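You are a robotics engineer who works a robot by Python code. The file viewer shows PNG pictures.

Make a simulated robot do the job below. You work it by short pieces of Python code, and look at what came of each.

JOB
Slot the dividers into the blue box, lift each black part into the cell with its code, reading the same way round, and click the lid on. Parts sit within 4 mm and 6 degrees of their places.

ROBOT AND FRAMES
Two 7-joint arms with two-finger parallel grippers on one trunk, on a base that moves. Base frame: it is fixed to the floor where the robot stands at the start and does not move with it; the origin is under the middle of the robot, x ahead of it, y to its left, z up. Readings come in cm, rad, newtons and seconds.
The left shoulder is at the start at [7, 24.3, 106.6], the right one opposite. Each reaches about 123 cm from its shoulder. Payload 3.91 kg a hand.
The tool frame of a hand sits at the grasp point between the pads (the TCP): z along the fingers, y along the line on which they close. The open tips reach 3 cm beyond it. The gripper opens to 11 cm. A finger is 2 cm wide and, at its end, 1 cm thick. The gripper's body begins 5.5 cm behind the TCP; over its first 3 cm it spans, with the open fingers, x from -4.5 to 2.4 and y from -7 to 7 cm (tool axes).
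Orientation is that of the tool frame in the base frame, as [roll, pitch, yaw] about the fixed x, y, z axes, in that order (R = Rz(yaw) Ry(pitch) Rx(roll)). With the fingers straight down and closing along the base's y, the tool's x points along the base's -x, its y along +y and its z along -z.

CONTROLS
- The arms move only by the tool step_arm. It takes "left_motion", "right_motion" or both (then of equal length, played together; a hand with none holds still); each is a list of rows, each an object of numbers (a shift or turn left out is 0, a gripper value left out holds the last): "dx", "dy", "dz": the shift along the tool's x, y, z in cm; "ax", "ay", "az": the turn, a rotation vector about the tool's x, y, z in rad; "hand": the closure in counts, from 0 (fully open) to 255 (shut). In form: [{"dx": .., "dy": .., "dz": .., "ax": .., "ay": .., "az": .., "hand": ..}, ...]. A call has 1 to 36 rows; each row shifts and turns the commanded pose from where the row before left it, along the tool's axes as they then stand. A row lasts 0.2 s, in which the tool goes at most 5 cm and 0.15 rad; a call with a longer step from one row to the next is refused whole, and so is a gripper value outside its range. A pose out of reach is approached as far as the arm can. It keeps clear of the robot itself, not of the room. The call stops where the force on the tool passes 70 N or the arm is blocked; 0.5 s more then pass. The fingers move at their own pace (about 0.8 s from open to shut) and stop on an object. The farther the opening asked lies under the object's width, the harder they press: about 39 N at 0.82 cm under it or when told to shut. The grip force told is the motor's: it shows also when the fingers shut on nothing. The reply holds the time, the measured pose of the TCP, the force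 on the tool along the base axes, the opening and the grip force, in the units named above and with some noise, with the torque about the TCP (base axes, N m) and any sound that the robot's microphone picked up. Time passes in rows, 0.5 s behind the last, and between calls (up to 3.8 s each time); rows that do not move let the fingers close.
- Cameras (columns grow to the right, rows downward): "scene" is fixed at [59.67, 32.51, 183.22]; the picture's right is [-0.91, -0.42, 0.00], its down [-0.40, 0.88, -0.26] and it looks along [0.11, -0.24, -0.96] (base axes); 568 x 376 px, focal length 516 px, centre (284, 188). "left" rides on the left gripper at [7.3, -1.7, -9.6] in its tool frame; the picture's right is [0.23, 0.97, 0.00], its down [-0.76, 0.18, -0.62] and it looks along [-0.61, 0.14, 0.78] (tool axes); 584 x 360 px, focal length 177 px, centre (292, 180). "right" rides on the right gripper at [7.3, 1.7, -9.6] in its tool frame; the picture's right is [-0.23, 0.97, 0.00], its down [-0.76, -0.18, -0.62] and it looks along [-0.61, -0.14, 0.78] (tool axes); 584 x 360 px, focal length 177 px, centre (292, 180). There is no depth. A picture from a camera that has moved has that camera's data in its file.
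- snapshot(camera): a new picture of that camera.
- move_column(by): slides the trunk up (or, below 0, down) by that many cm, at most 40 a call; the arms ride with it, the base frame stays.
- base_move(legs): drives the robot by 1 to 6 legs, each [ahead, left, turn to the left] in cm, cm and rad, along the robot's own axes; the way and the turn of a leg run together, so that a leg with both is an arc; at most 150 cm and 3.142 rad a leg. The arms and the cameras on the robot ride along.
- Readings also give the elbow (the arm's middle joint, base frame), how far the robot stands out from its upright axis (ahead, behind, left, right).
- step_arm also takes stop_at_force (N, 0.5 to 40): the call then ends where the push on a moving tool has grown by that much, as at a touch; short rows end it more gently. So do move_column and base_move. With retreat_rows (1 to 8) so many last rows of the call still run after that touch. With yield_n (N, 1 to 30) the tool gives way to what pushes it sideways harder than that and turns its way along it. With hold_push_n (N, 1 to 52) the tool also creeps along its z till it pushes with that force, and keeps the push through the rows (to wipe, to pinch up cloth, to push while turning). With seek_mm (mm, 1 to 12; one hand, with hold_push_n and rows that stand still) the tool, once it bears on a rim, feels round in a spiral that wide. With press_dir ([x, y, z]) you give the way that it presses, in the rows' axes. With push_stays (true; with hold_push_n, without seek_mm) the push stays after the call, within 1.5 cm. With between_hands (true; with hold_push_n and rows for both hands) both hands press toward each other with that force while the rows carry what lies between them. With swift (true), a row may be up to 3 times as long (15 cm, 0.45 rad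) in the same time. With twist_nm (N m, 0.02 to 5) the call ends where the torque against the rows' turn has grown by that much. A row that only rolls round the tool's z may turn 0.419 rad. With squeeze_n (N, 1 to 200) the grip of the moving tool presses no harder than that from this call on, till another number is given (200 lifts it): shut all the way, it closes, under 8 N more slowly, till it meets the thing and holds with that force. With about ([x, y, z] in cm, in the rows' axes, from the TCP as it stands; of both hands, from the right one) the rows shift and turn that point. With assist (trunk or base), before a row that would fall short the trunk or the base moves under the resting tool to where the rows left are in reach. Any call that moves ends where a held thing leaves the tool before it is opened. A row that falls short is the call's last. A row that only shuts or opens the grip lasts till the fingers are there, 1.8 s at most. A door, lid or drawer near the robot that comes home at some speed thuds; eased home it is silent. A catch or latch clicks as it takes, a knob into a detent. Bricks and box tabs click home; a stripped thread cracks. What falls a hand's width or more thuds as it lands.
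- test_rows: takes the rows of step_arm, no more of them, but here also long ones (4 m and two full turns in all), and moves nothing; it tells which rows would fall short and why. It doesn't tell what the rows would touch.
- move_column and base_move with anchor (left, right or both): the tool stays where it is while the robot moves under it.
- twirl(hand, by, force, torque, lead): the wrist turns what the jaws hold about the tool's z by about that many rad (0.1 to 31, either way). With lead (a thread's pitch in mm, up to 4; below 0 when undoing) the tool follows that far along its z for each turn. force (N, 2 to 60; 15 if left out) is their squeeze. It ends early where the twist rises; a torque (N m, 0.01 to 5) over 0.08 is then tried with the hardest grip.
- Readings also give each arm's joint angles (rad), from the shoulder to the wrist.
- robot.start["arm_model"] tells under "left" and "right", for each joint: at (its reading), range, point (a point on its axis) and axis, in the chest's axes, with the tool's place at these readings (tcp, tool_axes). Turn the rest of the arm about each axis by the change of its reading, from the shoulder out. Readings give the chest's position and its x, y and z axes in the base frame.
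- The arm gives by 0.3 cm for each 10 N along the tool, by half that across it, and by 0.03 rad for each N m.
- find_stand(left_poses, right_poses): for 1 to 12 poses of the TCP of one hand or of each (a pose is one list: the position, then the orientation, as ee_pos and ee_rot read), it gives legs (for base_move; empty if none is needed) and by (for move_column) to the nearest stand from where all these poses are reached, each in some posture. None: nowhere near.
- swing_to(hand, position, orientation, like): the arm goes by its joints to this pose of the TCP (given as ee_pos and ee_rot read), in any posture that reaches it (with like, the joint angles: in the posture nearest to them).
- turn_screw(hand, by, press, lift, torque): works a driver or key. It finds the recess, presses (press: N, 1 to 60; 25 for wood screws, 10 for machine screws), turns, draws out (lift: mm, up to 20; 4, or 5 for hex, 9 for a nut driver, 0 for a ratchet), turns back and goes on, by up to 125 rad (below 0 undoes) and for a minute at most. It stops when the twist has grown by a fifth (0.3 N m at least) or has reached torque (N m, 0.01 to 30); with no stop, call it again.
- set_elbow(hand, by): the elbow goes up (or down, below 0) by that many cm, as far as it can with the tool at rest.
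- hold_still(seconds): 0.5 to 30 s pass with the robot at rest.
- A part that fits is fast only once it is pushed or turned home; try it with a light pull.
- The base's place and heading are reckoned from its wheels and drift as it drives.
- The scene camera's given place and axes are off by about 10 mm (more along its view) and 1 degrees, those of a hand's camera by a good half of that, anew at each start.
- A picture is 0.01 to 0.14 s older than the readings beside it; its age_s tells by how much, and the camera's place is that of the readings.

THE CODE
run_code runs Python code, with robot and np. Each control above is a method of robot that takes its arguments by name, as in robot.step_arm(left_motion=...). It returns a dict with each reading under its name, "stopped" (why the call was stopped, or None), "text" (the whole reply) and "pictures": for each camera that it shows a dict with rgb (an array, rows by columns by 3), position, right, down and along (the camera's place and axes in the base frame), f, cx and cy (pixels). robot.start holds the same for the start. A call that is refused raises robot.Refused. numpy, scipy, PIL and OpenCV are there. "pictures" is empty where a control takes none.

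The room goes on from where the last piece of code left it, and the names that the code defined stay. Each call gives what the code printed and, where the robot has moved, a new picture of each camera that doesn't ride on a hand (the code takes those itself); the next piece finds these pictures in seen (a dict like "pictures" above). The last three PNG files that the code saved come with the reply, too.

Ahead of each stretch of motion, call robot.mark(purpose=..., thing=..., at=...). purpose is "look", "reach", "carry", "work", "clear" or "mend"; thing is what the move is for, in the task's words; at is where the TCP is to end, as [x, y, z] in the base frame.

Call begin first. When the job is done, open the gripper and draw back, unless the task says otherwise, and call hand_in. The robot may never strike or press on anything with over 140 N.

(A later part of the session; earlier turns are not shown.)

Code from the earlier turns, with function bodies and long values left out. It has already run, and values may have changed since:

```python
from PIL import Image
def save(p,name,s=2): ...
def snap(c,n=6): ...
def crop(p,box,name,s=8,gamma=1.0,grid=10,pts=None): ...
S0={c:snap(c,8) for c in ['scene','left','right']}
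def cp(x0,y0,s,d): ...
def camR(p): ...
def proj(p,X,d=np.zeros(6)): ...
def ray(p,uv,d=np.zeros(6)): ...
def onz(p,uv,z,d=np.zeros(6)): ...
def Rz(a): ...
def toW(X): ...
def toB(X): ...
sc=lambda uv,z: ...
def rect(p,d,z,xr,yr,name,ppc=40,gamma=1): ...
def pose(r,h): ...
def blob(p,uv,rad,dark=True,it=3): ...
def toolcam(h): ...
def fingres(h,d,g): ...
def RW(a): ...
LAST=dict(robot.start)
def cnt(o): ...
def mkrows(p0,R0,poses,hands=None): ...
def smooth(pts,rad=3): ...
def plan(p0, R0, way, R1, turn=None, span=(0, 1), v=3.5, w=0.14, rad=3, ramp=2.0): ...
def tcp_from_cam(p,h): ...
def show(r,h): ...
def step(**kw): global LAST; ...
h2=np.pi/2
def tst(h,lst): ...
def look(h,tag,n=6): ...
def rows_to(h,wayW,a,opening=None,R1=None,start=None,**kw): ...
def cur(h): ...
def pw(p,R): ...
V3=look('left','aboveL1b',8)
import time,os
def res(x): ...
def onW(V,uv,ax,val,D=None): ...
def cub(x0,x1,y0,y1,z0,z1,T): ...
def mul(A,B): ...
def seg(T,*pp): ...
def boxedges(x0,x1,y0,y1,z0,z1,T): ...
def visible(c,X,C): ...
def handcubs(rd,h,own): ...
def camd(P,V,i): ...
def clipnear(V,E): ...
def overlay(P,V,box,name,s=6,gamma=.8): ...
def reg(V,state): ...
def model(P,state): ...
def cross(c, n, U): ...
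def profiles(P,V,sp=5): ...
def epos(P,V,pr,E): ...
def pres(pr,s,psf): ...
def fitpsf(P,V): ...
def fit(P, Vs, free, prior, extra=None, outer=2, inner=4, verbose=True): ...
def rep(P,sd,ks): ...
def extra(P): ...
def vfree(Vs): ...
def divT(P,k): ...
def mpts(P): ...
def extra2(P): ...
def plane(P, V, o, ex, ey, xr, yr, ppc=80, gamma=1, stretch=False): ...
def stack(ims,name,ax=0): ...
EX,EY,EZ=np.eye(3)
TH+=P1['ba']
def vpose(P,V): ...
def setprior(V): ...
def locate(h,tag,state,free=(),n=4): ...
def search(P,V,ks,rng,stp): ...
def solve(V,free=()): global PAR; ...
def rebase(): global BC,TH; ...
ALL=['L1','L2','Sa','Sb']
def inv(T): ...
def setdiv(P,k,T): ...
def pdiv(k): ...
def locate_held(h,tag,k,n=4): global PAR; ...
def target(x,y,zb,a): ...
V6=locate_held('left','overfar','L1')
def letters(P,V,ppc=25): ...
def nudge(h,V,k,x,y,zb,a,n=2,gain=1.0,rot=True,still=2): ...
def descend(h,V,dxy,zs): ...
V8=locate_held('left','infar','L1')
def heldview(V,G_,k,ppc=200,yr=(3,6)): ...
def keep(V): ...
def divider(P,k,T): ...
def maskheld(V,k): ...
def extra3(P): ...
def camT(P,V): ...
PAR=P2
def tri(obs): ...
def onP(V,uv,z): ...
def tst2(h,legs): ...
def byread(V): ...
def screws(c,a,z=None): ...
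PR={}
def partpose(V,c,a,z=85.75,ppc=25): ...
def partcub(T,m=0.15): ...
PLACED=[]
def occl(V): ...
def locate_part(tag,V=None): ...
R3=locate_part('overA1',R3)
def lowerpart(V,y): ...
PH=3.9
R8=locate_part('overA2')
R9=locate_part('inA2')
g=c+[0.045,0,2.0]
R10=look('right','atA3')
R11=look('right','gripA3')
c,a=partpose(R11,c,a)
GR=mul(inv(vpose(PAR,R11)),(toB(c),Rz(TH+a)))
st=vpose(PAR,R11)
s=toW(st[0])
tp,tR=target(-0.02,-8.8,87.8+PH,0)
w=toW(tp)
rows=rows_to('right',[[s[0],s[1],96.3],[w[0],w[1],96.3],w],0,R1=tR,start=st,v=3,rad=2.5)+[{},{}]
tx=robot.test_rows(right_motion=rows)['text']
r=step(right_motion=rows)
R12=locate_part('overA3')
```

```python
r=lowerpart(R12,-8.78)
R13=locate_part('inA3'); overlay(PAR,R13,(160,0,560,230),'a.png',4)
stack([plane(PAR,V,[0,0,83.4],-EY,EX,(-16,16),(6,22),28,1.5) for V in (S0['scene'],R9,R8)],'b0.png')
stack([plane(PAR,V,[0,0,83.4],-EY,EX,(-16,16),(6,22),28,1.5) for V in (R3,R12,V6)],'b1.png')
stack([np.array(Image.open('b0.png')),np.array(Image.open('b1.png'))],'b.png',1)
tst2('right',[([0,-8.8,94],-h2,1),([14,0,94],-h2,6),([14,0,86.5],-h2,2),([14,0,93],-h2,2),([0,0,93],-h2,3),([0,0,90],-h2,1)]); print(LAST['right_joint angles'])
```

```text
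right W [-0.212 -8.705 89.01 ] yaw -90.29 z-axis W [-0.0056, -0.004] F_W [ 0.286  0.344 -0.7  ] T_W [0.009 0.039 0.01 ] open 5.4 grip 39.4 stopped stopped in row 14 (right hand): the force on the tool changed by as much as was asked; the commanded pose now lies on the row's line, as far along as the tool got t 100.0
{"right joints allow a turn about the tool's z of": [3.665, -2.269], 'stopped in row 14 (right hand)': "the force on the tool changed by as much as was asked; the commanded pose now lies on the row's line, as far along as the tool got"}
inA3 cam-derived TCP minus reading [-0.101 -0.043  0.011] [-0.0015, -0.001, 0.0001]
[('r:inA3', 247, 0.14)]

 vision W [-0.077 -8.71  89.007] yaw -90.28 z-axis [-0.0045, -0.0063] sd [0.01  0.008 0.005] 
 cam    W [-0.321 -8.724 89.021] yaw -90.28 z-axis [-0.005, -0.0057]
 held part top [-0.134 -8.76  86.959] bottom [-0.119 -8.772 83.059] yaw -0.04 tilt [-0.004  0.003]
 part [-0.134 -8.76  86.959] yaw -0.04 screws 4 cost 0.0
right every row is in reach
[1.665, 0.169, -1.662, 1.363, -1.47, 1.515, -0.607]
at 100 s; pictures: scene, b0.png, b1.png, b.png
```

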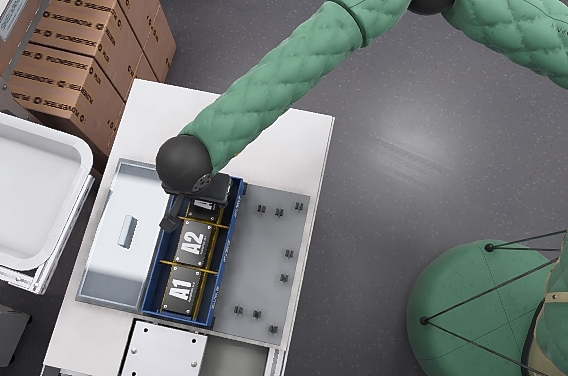

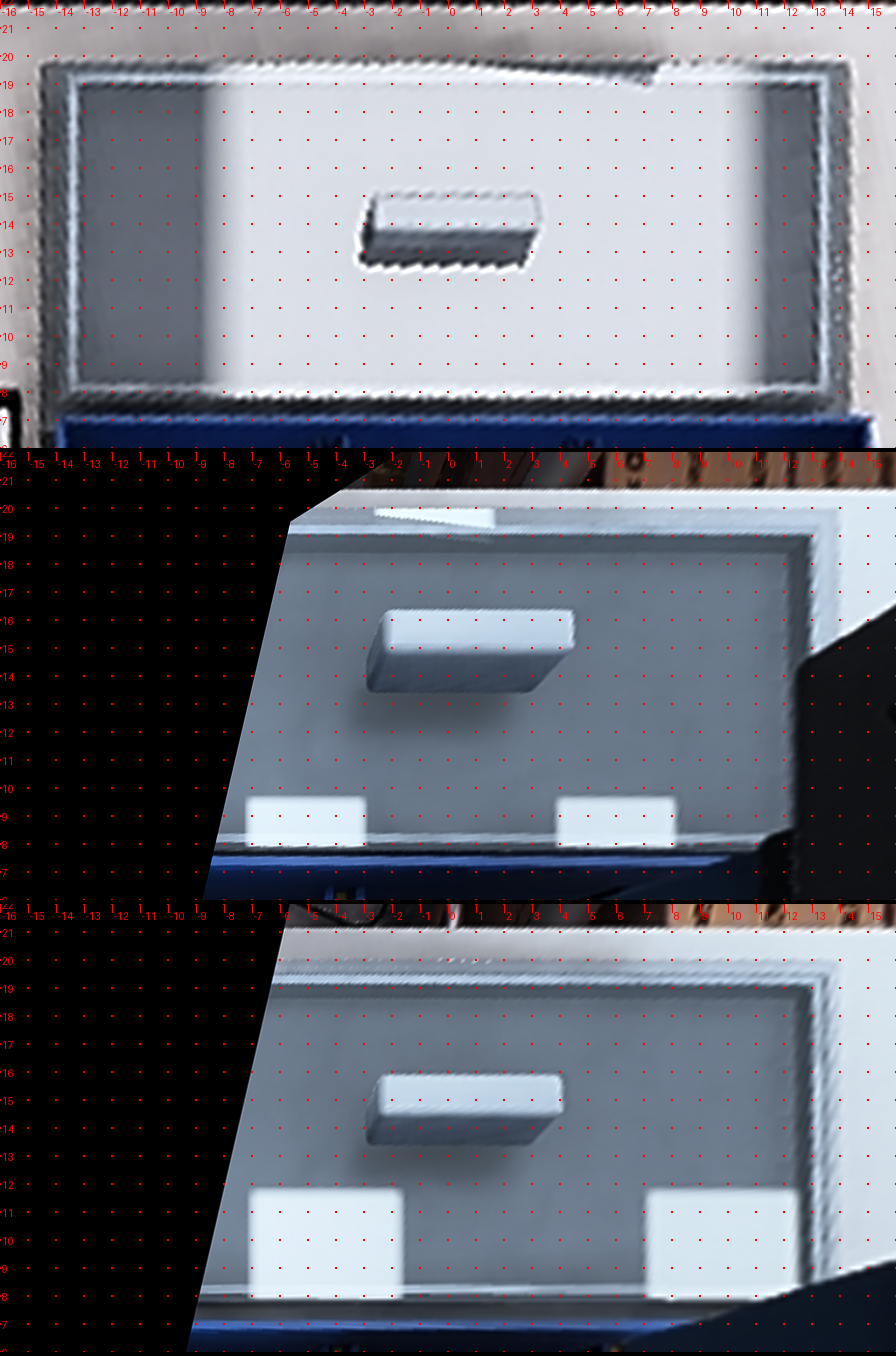

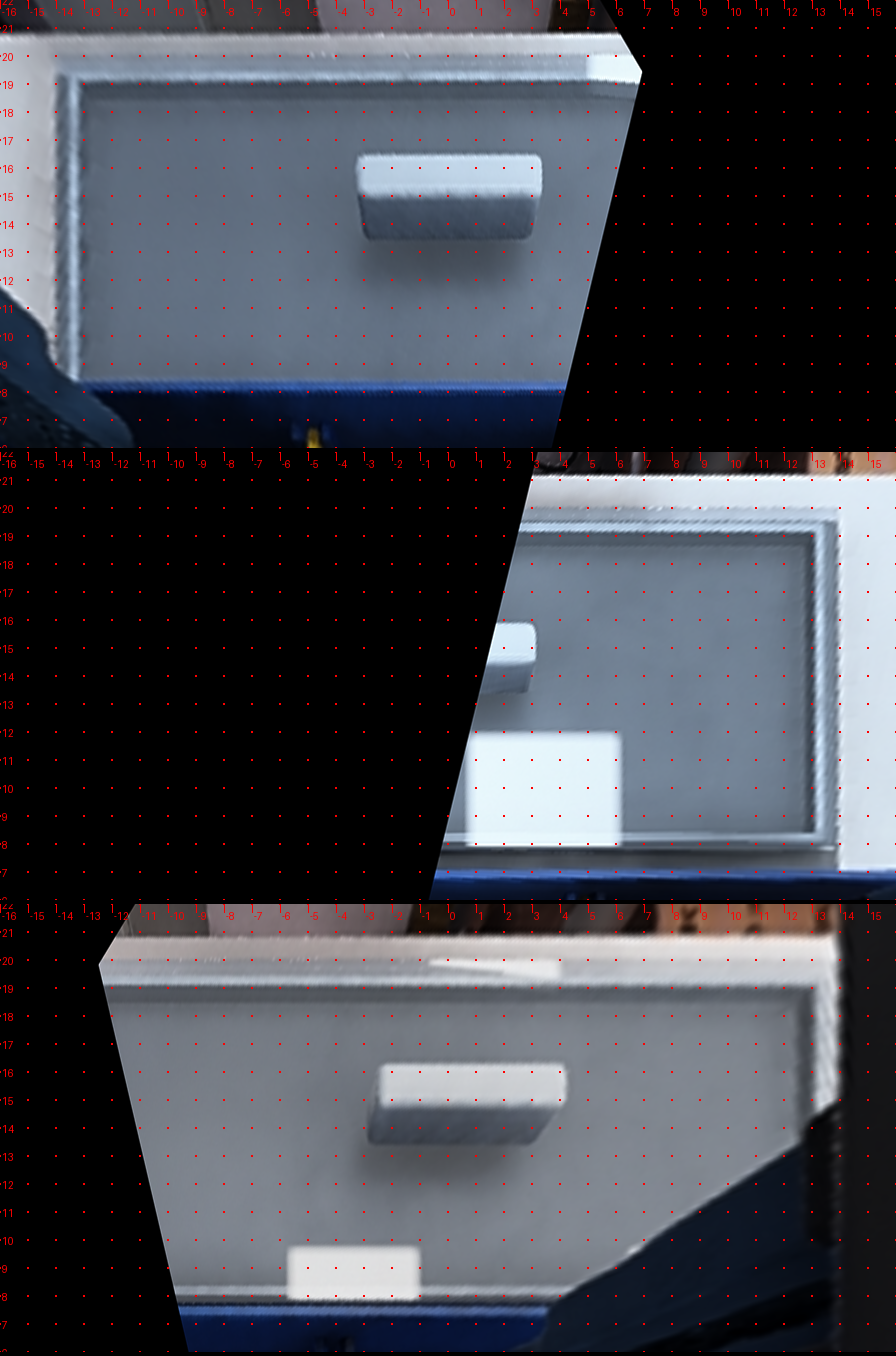

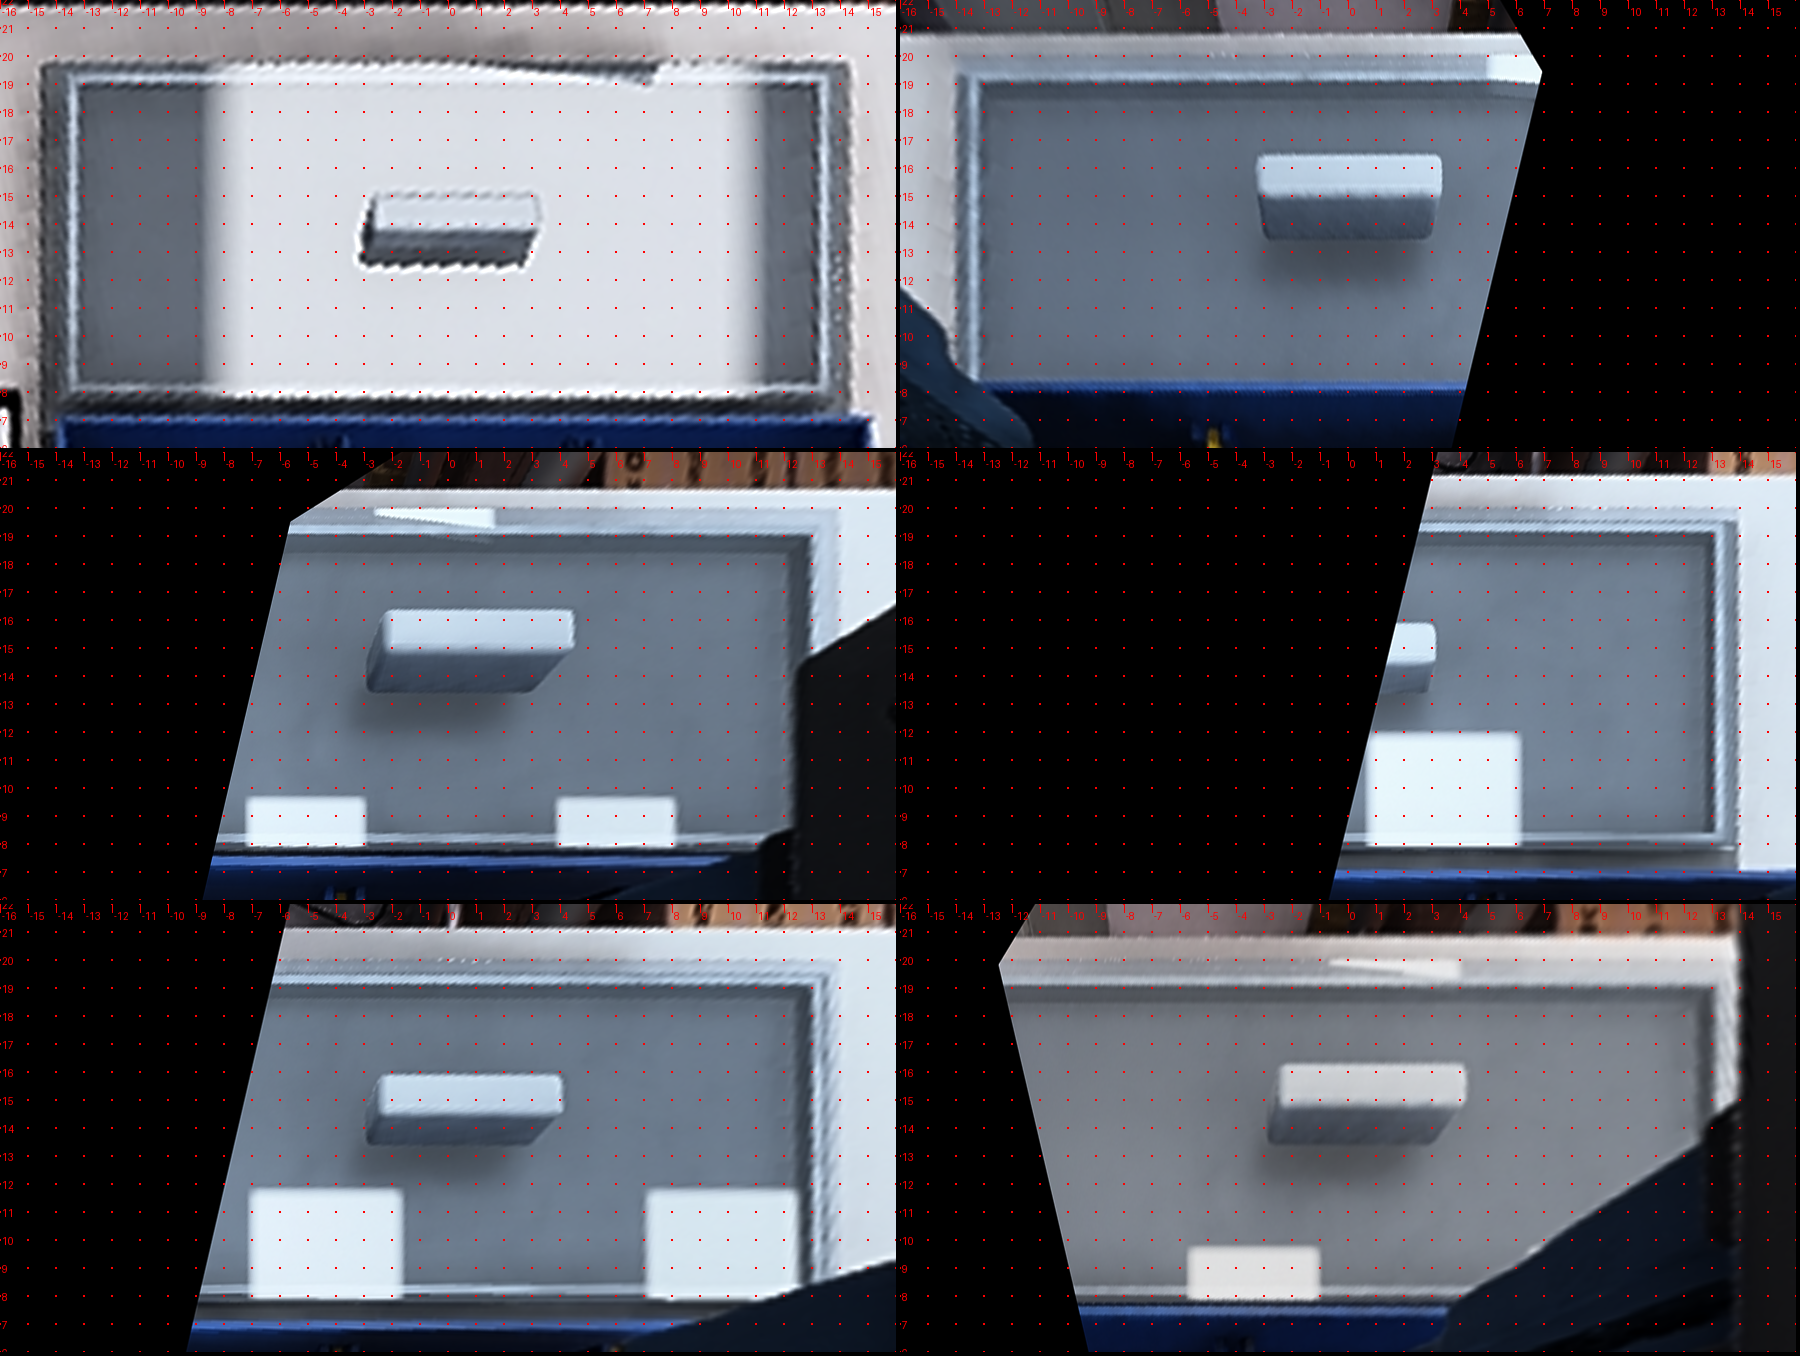

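```python
obs=[(V,proj(V,toB([x,-y,83.4]),camd(PAR,V,0))) for V,x,y in[(S0['scene'],14.45,.3),(R9,15.7,1.1),(R8,15.2,.8),(R3,15.75,.05),(V6,15.55,.9)]]
K=tri(obs); print(K,[onP(V,uv,K[2])[:2].round(2).tolist() for V,uv in obs])
stack([plane(PAR,V,[0,0,K[2]],-EY,EX,(-4,4),(11.5,16),55,1.3) for V in (S0['scene'],R9,R3,V8)],'t0.png',1)
stack([plane(PAR,V,[K[0]-.6,0,0],-EY,EZ,(-4,4),(82,87),55,1.3) for V in (V3,R9,R3,V8)],'t1.png',1)
stack([np.array(Image.open('t0.png')),np.array(Image.open('t1.png'))],'b.png'); os.remove('t0.png'); os.remove('t1.png')
crop(R13,(200,0,520,230),'a.png',5,1.0)
```

```text
[13.812  0.034 85.465] [[13.75, -0.02], [13.85, 0.1], [13.84, 0.09], [13.82, 0.03], [13.8, -0.03]]
at 100 s; pictures: b.png, a.png
```

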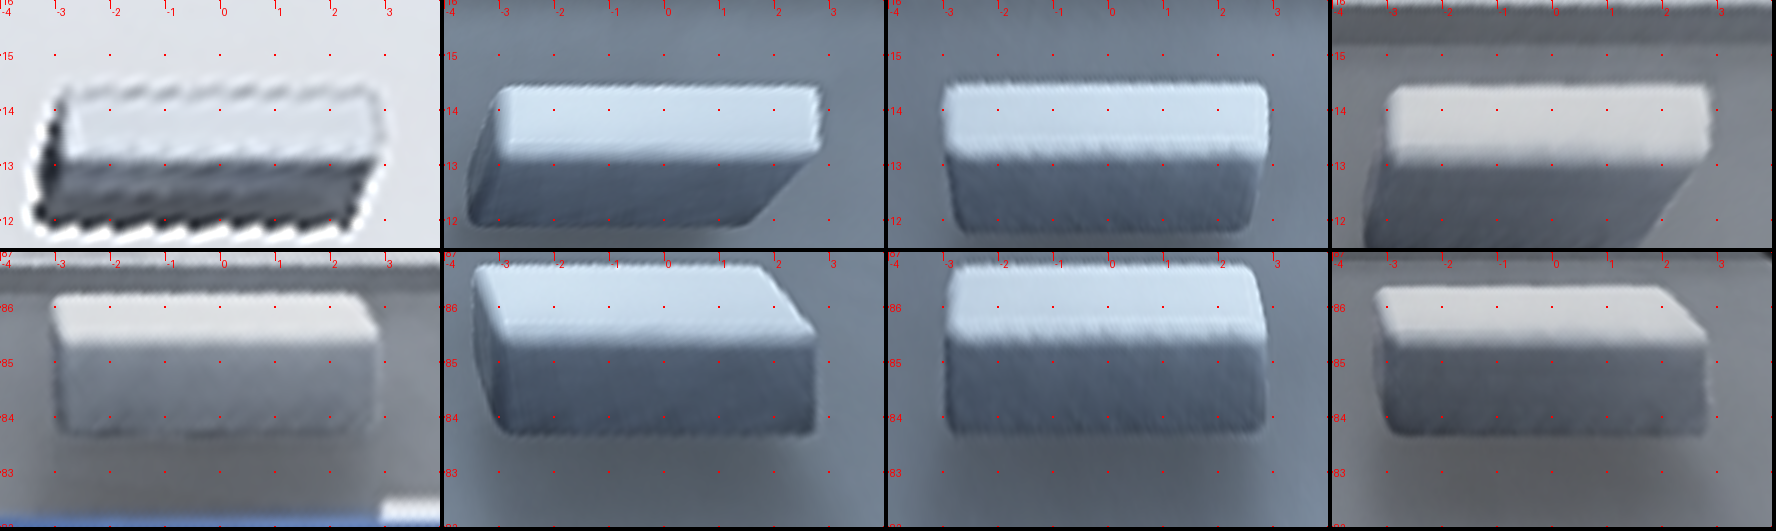

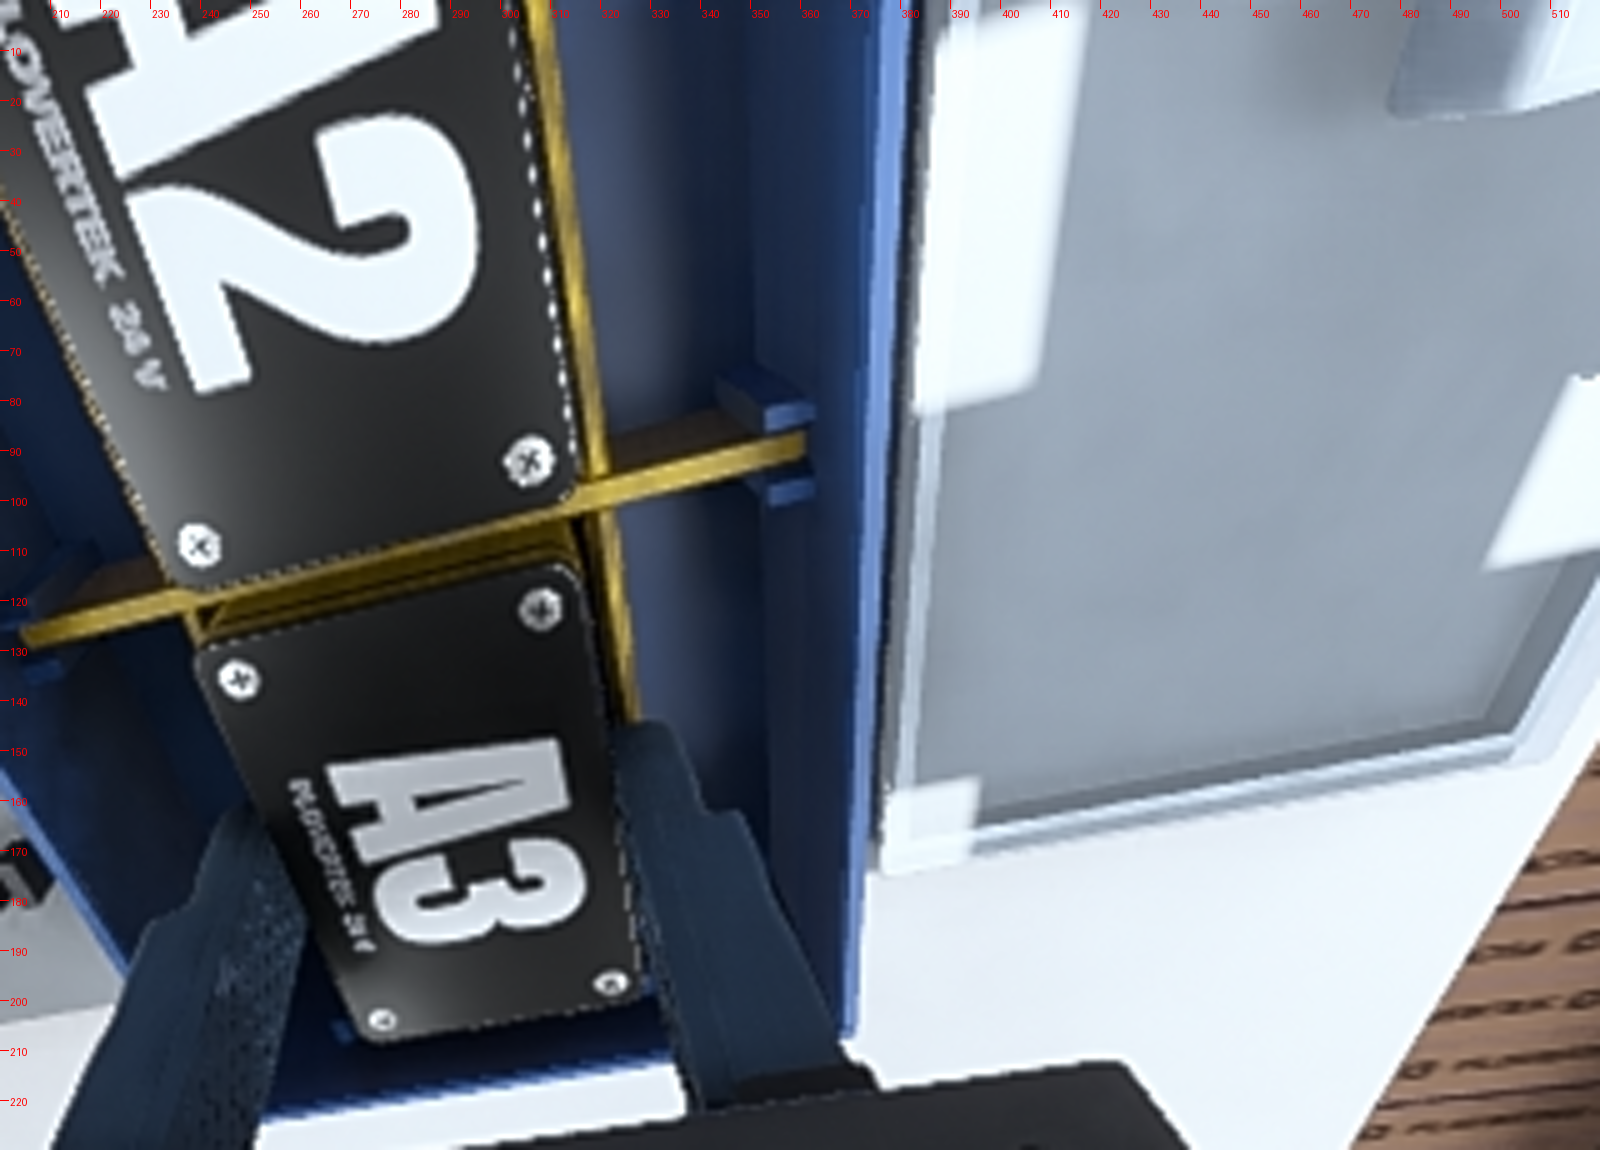

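```python
PLACED.append((toB([-0.1,-8.76,86.9]),Rz(TH)))
st=vpose(PAR,R13); s=toW(st[0]); g=[13.82,0.02,86.95]
rows=rows_to('right',[[s[0],s[1],93.5],[g[0],g[1],93.5],g],-h2,start=st,v=3,rad=2.5)+[{},{},{}]
rows[3]['hand']=cnt(3.2)
tx=robot.test_rows(right_motion=rows)['text']; print(len(rows),tx,[round(q.get('dz',0),1) for q in rows]); assert tx.startswith('every')
robot.mark(purpose='clear',thing='black part A3',at=st[0].tolist())
r=step(right_motion=[dict(hand=cnt(7.0))])
robot.mark(purpose='reach',thing='lid',at=toB(g).tolist())
r=step(right_motion=rows); print(r['right_joint angles'],r['right_elbow'],r['chest position'])
R14=look('right','atLid'); reg(R14,ALL); R14['occ']=[partcub(T) for T in PLACED]; solve(R14)
overlay(PAR,R14,(0,0,584,260),'a.png',3)
```

```text
14 every row is in reach [-0.7, -2.1, -1.7, -0.0, -0.0, -0.0, -0.0, 0.9, 2.8, 2.1, 0.7, 0, 0, 0]
right W [-0.157 -8.82  88.98 ] yaw -90.46 z-axis W [-0.0076, -0.0039] F_W [0.023 0.097 0.4  ] T_W [ 0.044 -0.031  0.01 ] open 6.97 grip 0.1 stopped None t 100.7
{'left_mean force': [0.11, 0.23, -0.1], 'right_mean force': [0.2, 0.43, 0.29], "right joints allow a turn about the tool's z of": [3.665, -2.269]}
right W [13.818  0.066 86.96 ] yaw -89.95 z-axis W [0.0016, 0.001] F_W [ 0.247 -0.263  0.7  ] T_W [-0.039  0.009  0.02 ] open 3.22 grip 0.2 stopped None t 103.5
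{'left_mean force': [0.1, 0.0, 0.3], 'right_mean force': [-0.46, 0.21, 0.0], "right joints allow a turn about the tool's z of": [4.014, -1.92]}
[1.609, -0.225, -1.66, 0.634, -1.473, 1.531, -0.946] [58.89, -8.44, 108.01] [1.12, 0.6, 106.39]
atLid cam-derived TCP minus reading [-0.086 -0.041  0.053] [-0.0004, -0.0005, 0.0012]
[('r:atLid', 206, 0.06)]

 vision W [13.847  0.057 86.94 ] yaw -89.92 z-axis [0.003, 0.0005] sd [0.016 0.046 0.037] 
 cam    W [13.725  0.046 87.013] yaw -89.88 z-axis [0.002, 0.0005]
at 104 s; pictures: scene, a.png
```

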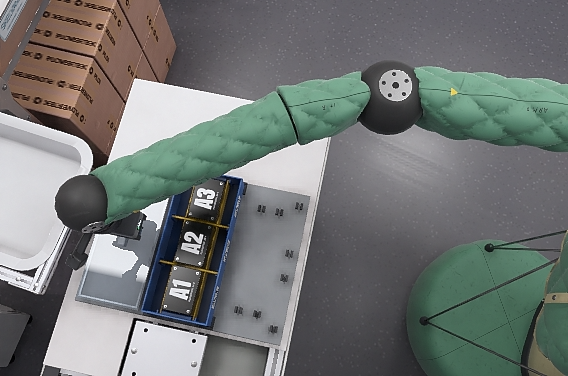

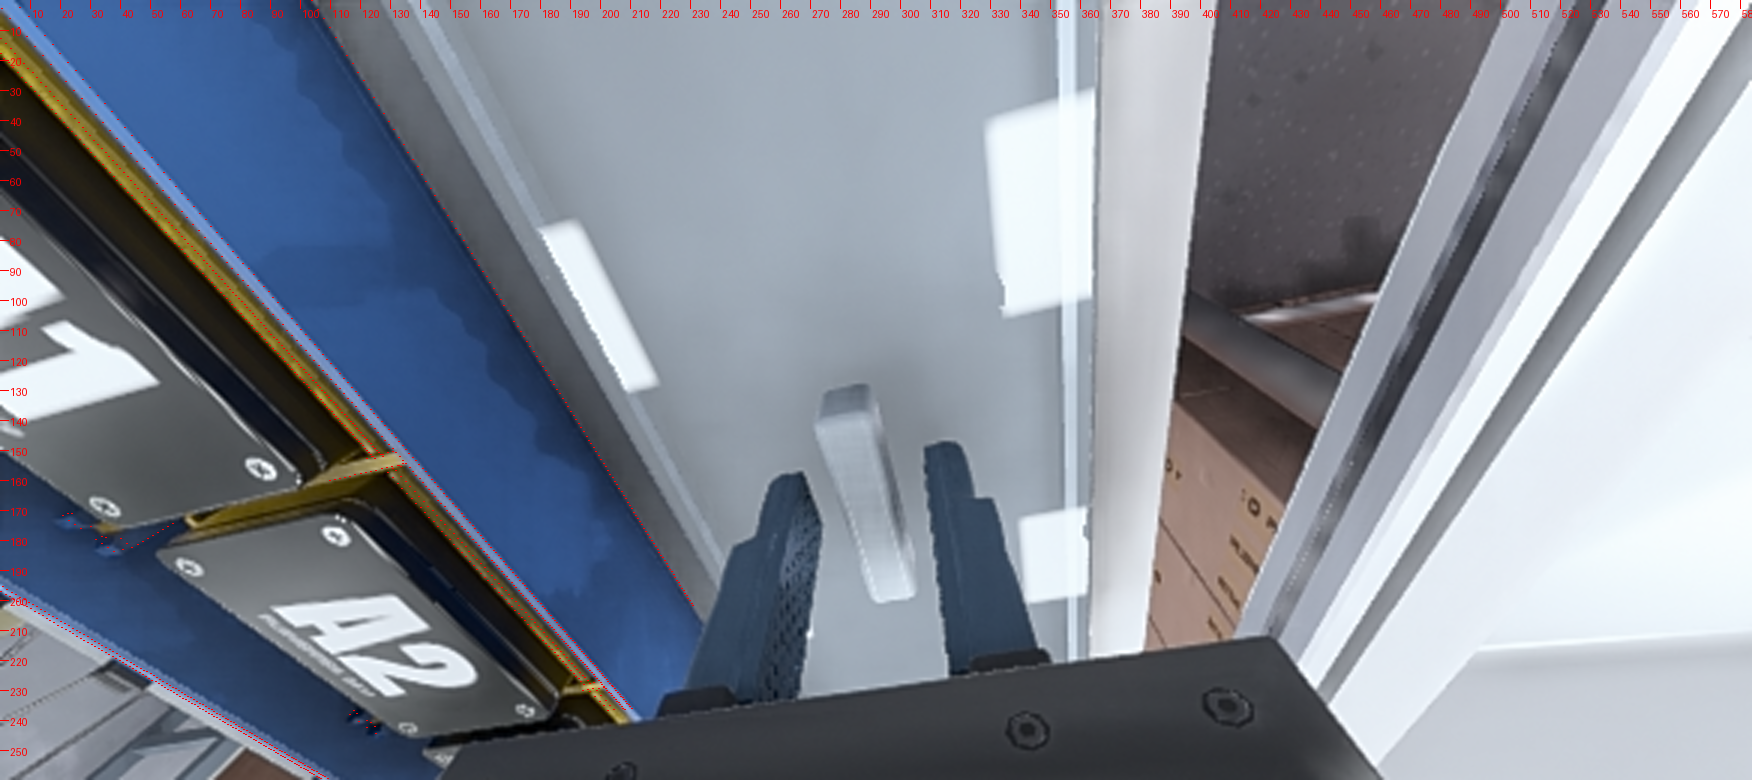

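```python
r=step(right_motion=[dict(hand=255)])
R15=look('right','gripLid',8); reg(R15,ALL); R15['occ']=[partcub(T) for T in PLACED]; solve(R15)
o=R15.pop('occ'); partpose(R15,np.array([0.05,-0.04,86.9]),0,86.9); R15['occ']=o
stack([plane(PAR,R15,[0,0,85.55],EY,EX,(-4,5),(11.5,16),100,1.5),plane(PAR,R15,[0,0,83.65],EY,EX,(-4,5),(11.5,16),100,1.5)],'a.png',1)
stack([plane(PAR,R15,[0,0,83.65],EX,EY,(6.5,9.5),(-9,7),60,1.5),plane(PAR,R15,[0,0,83.65],EX,EY,(18,21),(-9,7),60,1.5),plane(PAR,R15,[0,0,83.4],EX,EY,(6.5,9.5),(-9,7),60,1.5),plane(PAR,R15,[0,0,83.4],EX,EY,(18,21),(-9,7),60,1.5)],'b.png',1)
```

```text
right W [13.751  0.041 86.94 ] yaw -89.95 z-axis W [-0.0006, 0.001] F_W [-0.467 -1.123 -0.1  ] T_W [-0.113  0.088  0.03 ] open 1.31 grip 38.7 stopped None t 104.3
{'left_mean force': [-0.09, -0.16, -0.08], 'right_mean force': [-0.13, 0.25, 0.06], "right joints allow a turn about the tool's z of": [4.014, -1.92]}
gripLid cam-derived TCP minus reading [-0.085  0.025  0.087] [-0.0004, -0.0015, 0.0013]
[('r:gripLid', 209, 0.06)]

 vision W [13.799  0.062 86.952] yaw -89.93 z-axis [0.0016, 0.0002] sd [0.016 0.046 0.037] 
 cam    W [13.673  0.084 87.027] yaw -89.87 z-axis [0.0008, 0.0003]
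 part [-0.011 -0.068 86.935] yaw 0.09 screws 4 cost 0.2
at 104 s; pictures: scene, a.png, b.png
```

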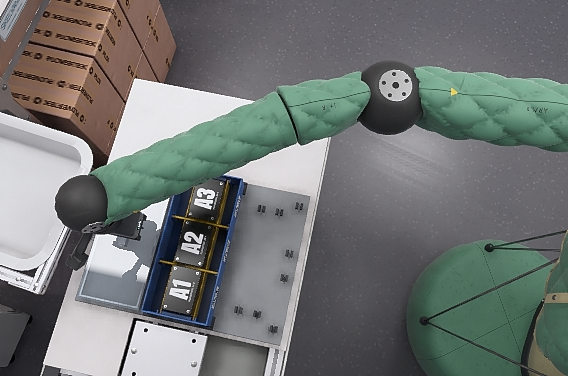

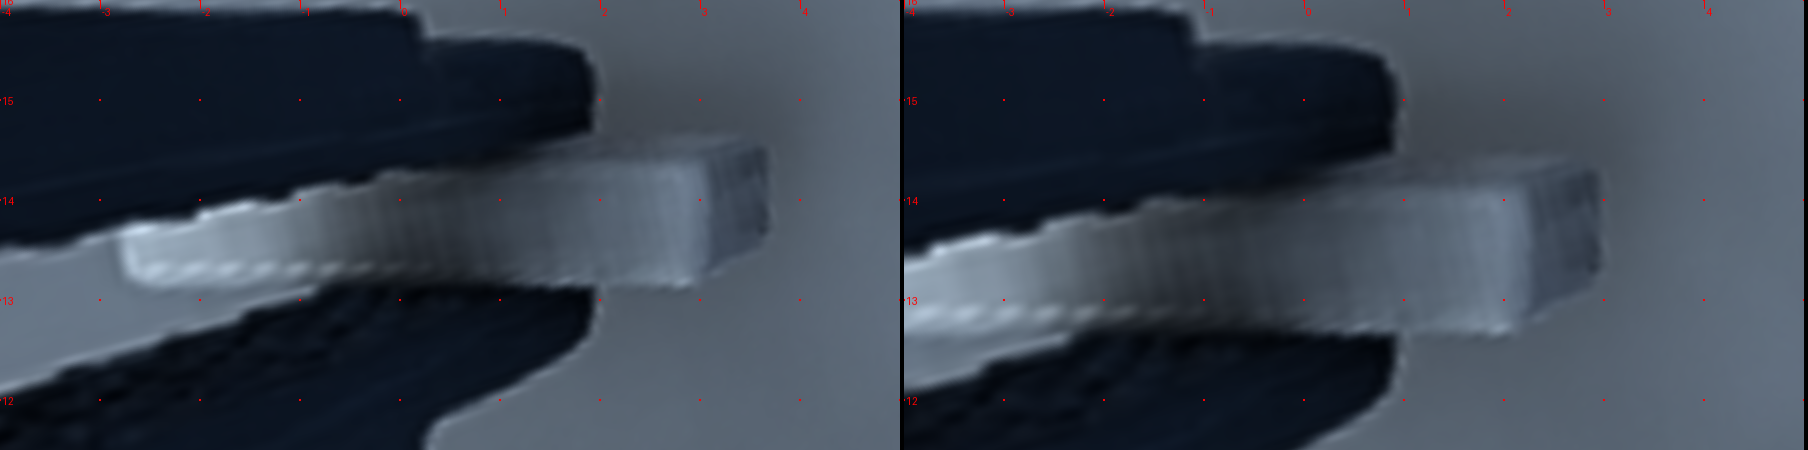

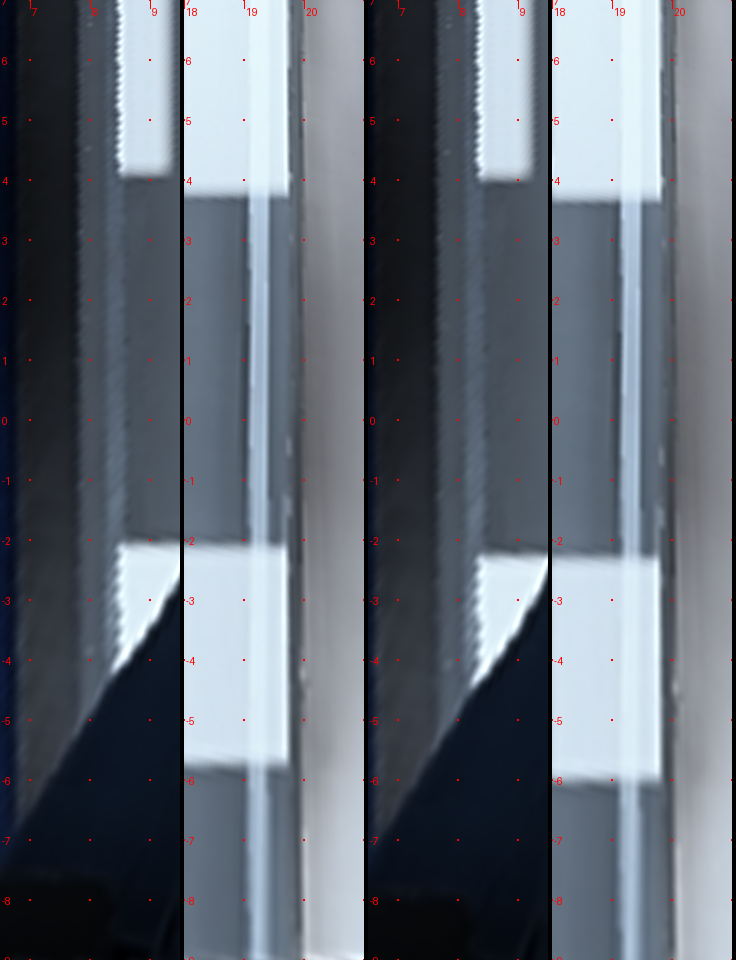

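```python
GR=mul(inv(vpose(PAR,R15)),(toB([13.79,0.07,82.65]),Rz(TH-0.001))); print(GR)
st=vpose(PAR,R15); s=toW(st[0])
tp,tR=target(0,0,88.0,0); w=toW(tp); print(pw(tp,tR))
rows=rows_to('right',[[s[0],s[1],94.2],[w[0],w[1],94.0],w],0,R1=tR,start=st,v=2.5,rad=2.0)+[{},{},{}]
tx=robot.test_rows(right_motion=rows)['text']; print(len(rows),tx); assert tx.startswith('every')
robot.mark(purpose='carry',thing='lid',at=target(0,0,86.82,0)[0].tolist())
r=step(right_motion=rows)
def locate_lid(tag):
    V=look('right',tag,8); reg(V,ALL); byread(V); T=mul(vpose(PAR,V),GR)
    V['occ']=[partcub(q) for q in PLACED]+[cub(-.8,.8,-3,3,1,3,T)]+[cub(s*5.4,s*6.05,-14,14,0,1,T) for s in(-1,1)]
    solve(V); T=mul(vpose(PAR,V),GR); M=Rz(-TH)@T[1]; V['bot']=toW(T[0])
    print(' lid lip bottom',V['bot'],'yaw %.4f'%np.arctan2(M[1,0],M[0,0]),'tilt',M[:2,2]); return V
R16=locate_lid('overBox'); overlay(PAR,R16,(100,0,440,240),'a.png',5)
```

```text
(array([ 0.007, -0.016,  4.302]), array([[-0.002,  1.   ,  0.   ],
       [ 1.   ,  0.002,  0.002],
       [ 0.002,  0.   , -1.   ]]))
W [ 0.009 -0.008 92.302] yaw -89.87 z-axis [0.0016, 0.0002]
14 every row is in reach
right W [ 0.054 -0.213 92.39 ] yaw -89.95 z-axis W [-0.0006, -0.001] F_W [ 0.594  0.786 -0.7  ] T_W [0.   0.   0.01] open 1.31 grip 39.2 stopped None t 107.2
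{'left_mean force': [-0.01, -0.06, 0.02], 'right_mean force': [-0.19, 0.31, -1.2], "right joints allow a turn about the tool's z of": [3.665, -2.269]}
overBox cam-derived TCP minus reading [-0.149 -0.128 -0.129] [0.0023, -0.0009, -0.0015]
[('r:overBox', 80, 0.17)]

 vision W [ 0.061 -0.194 92.244] yaw -89.95 z-axis [0.0002, 0.0004] sd [0.027 0.02  0.026] 
 cam    W [-0.119 -0.304 92.261] yaw -90.03 z-axis [0.0008, 0.0011]
 lid lip bottom [ 0.046 -0.184 87.942] yaw -0.0013 tilt [ 0.001 -0.   ]
at 107 s; pictures: scene, a.png
```

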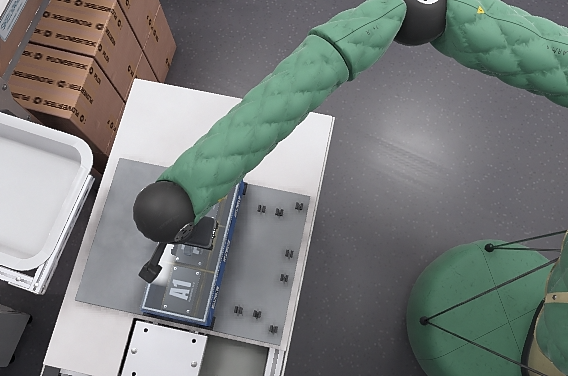

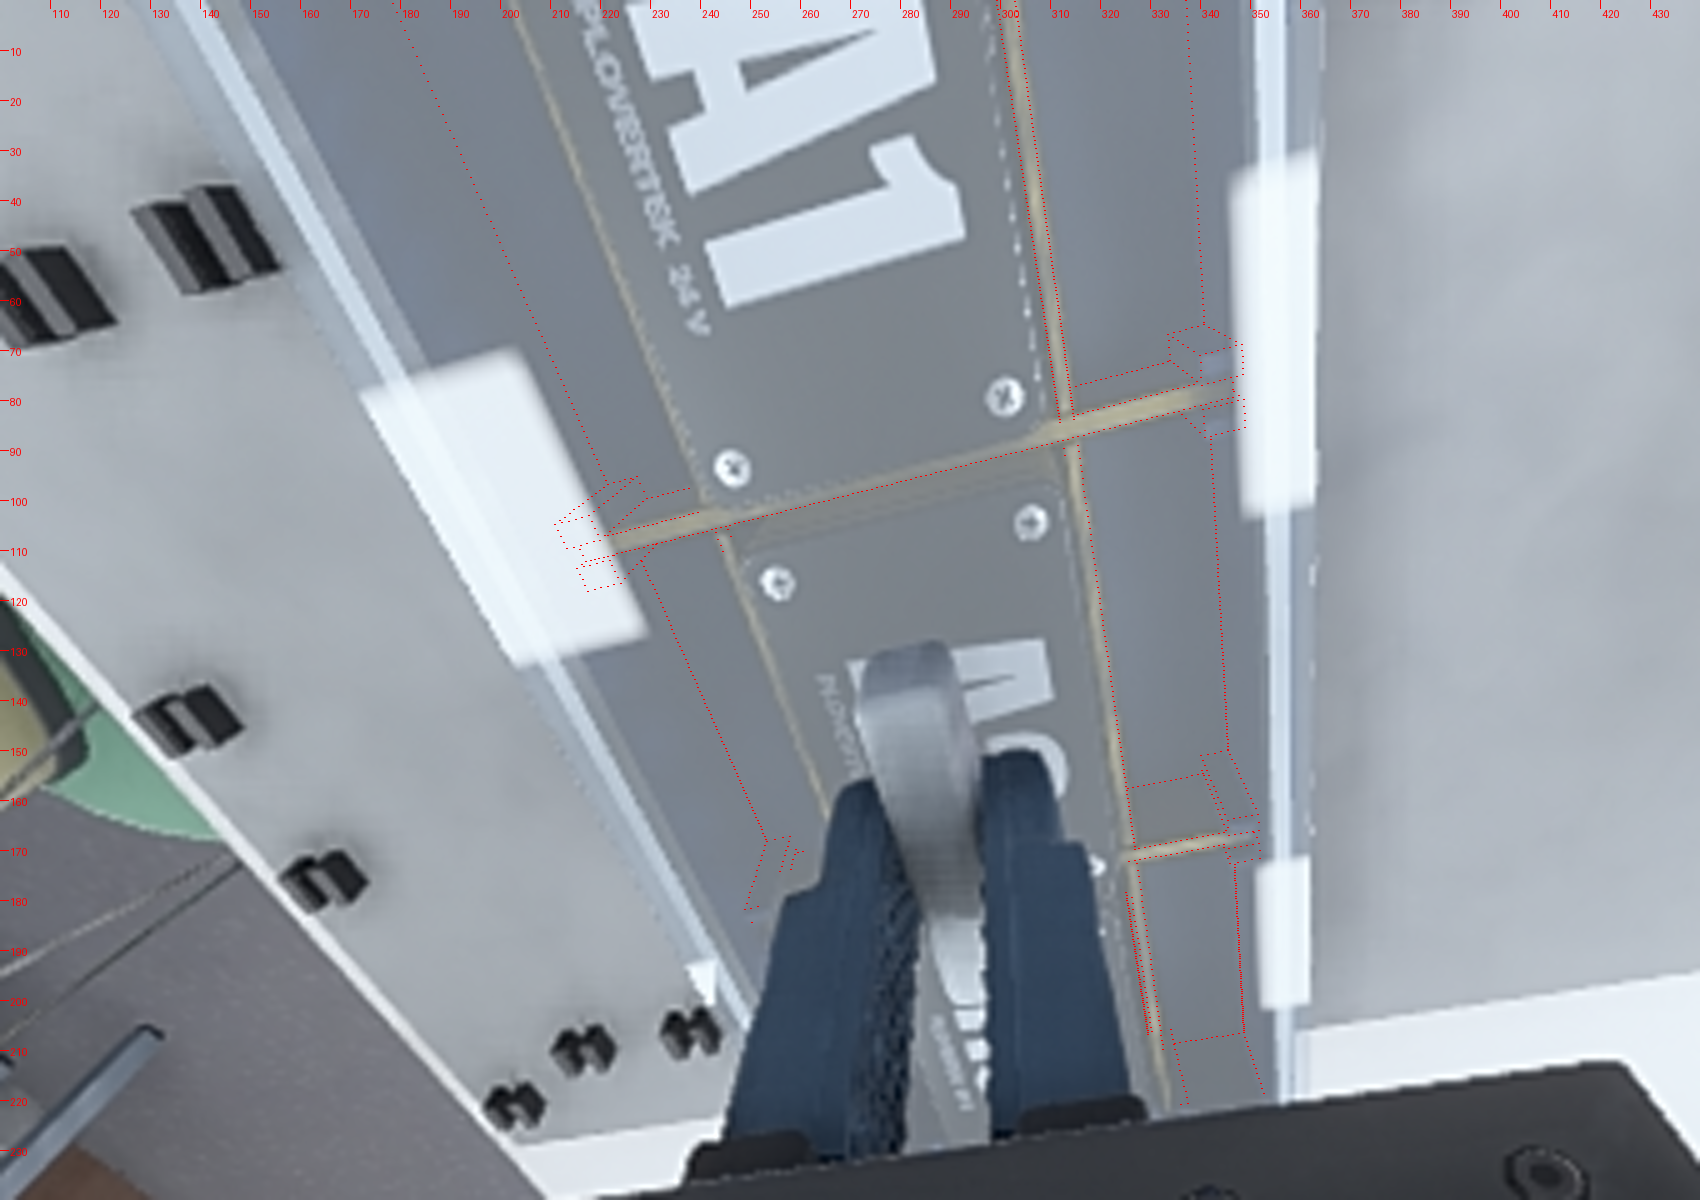

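```python
r=step(right_motion=descend('right',R16,[-0.04,0.18],[0.0,0.1,0.3,0.55,0.8,1.0,1.2,1.35,1.5]),stop_at_force=6)
R17=locate_lid('onBox'); overlay(PAR,R17,(100,0,440,240),'a.png',5)
V24=look('left','lidon',8); reg(V24,ALL); byread(V24); crop(V24,(260,160,350,230),'b.png',12)
```

```text
right W [-0.062  0.122 91.42 ] yaw -89.95 z-axis W [-0.0006, -0.001] F_W [ 0.435 -2.977 -0.9  ] T_W [-0.007  0.012  0.   ] open 1.31 grip 39.0 stopped stopped in row 7 (right hand): the force on the tool changed by as much as was asked; the commanded pose now lies on the row's line, as far along as the tool got t 109.2
{"right joints allow a turn about the tool's z of": [3.665, -2.269], 'stopped in row 7 (right hand)': "the force on the tool changed by as much as was asked; the commanded pose now lies on the row's line, as far along as the tool got"}
onBox cam-derived TCP minus reading [ 0.002 -0.075 -0.008] [-0.0005, 0.0011, -0.0002]
[('r:onBox', 72, 0.13)]

 vision W [-0.274  0.103 91.407] yaw -89.93 z-axis [-0.0019, -0.0011] sd [0.017 0.019 0.025] 
 cam    W [-0.078  0.049 91.412] yaw -89.96 z-axis [-0.0018, -0.0012]
 lid lip bottom [-0.298  0.106 87.105] yaw -0.0011 tilt [0.003 0.001]
lidon cam-derived TCP minus reading [-0.006 -0.068 -0.046] [0.0014, -0.0003, 0.0011]
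at 109 s; pictures: scene, a.png, b.png
```

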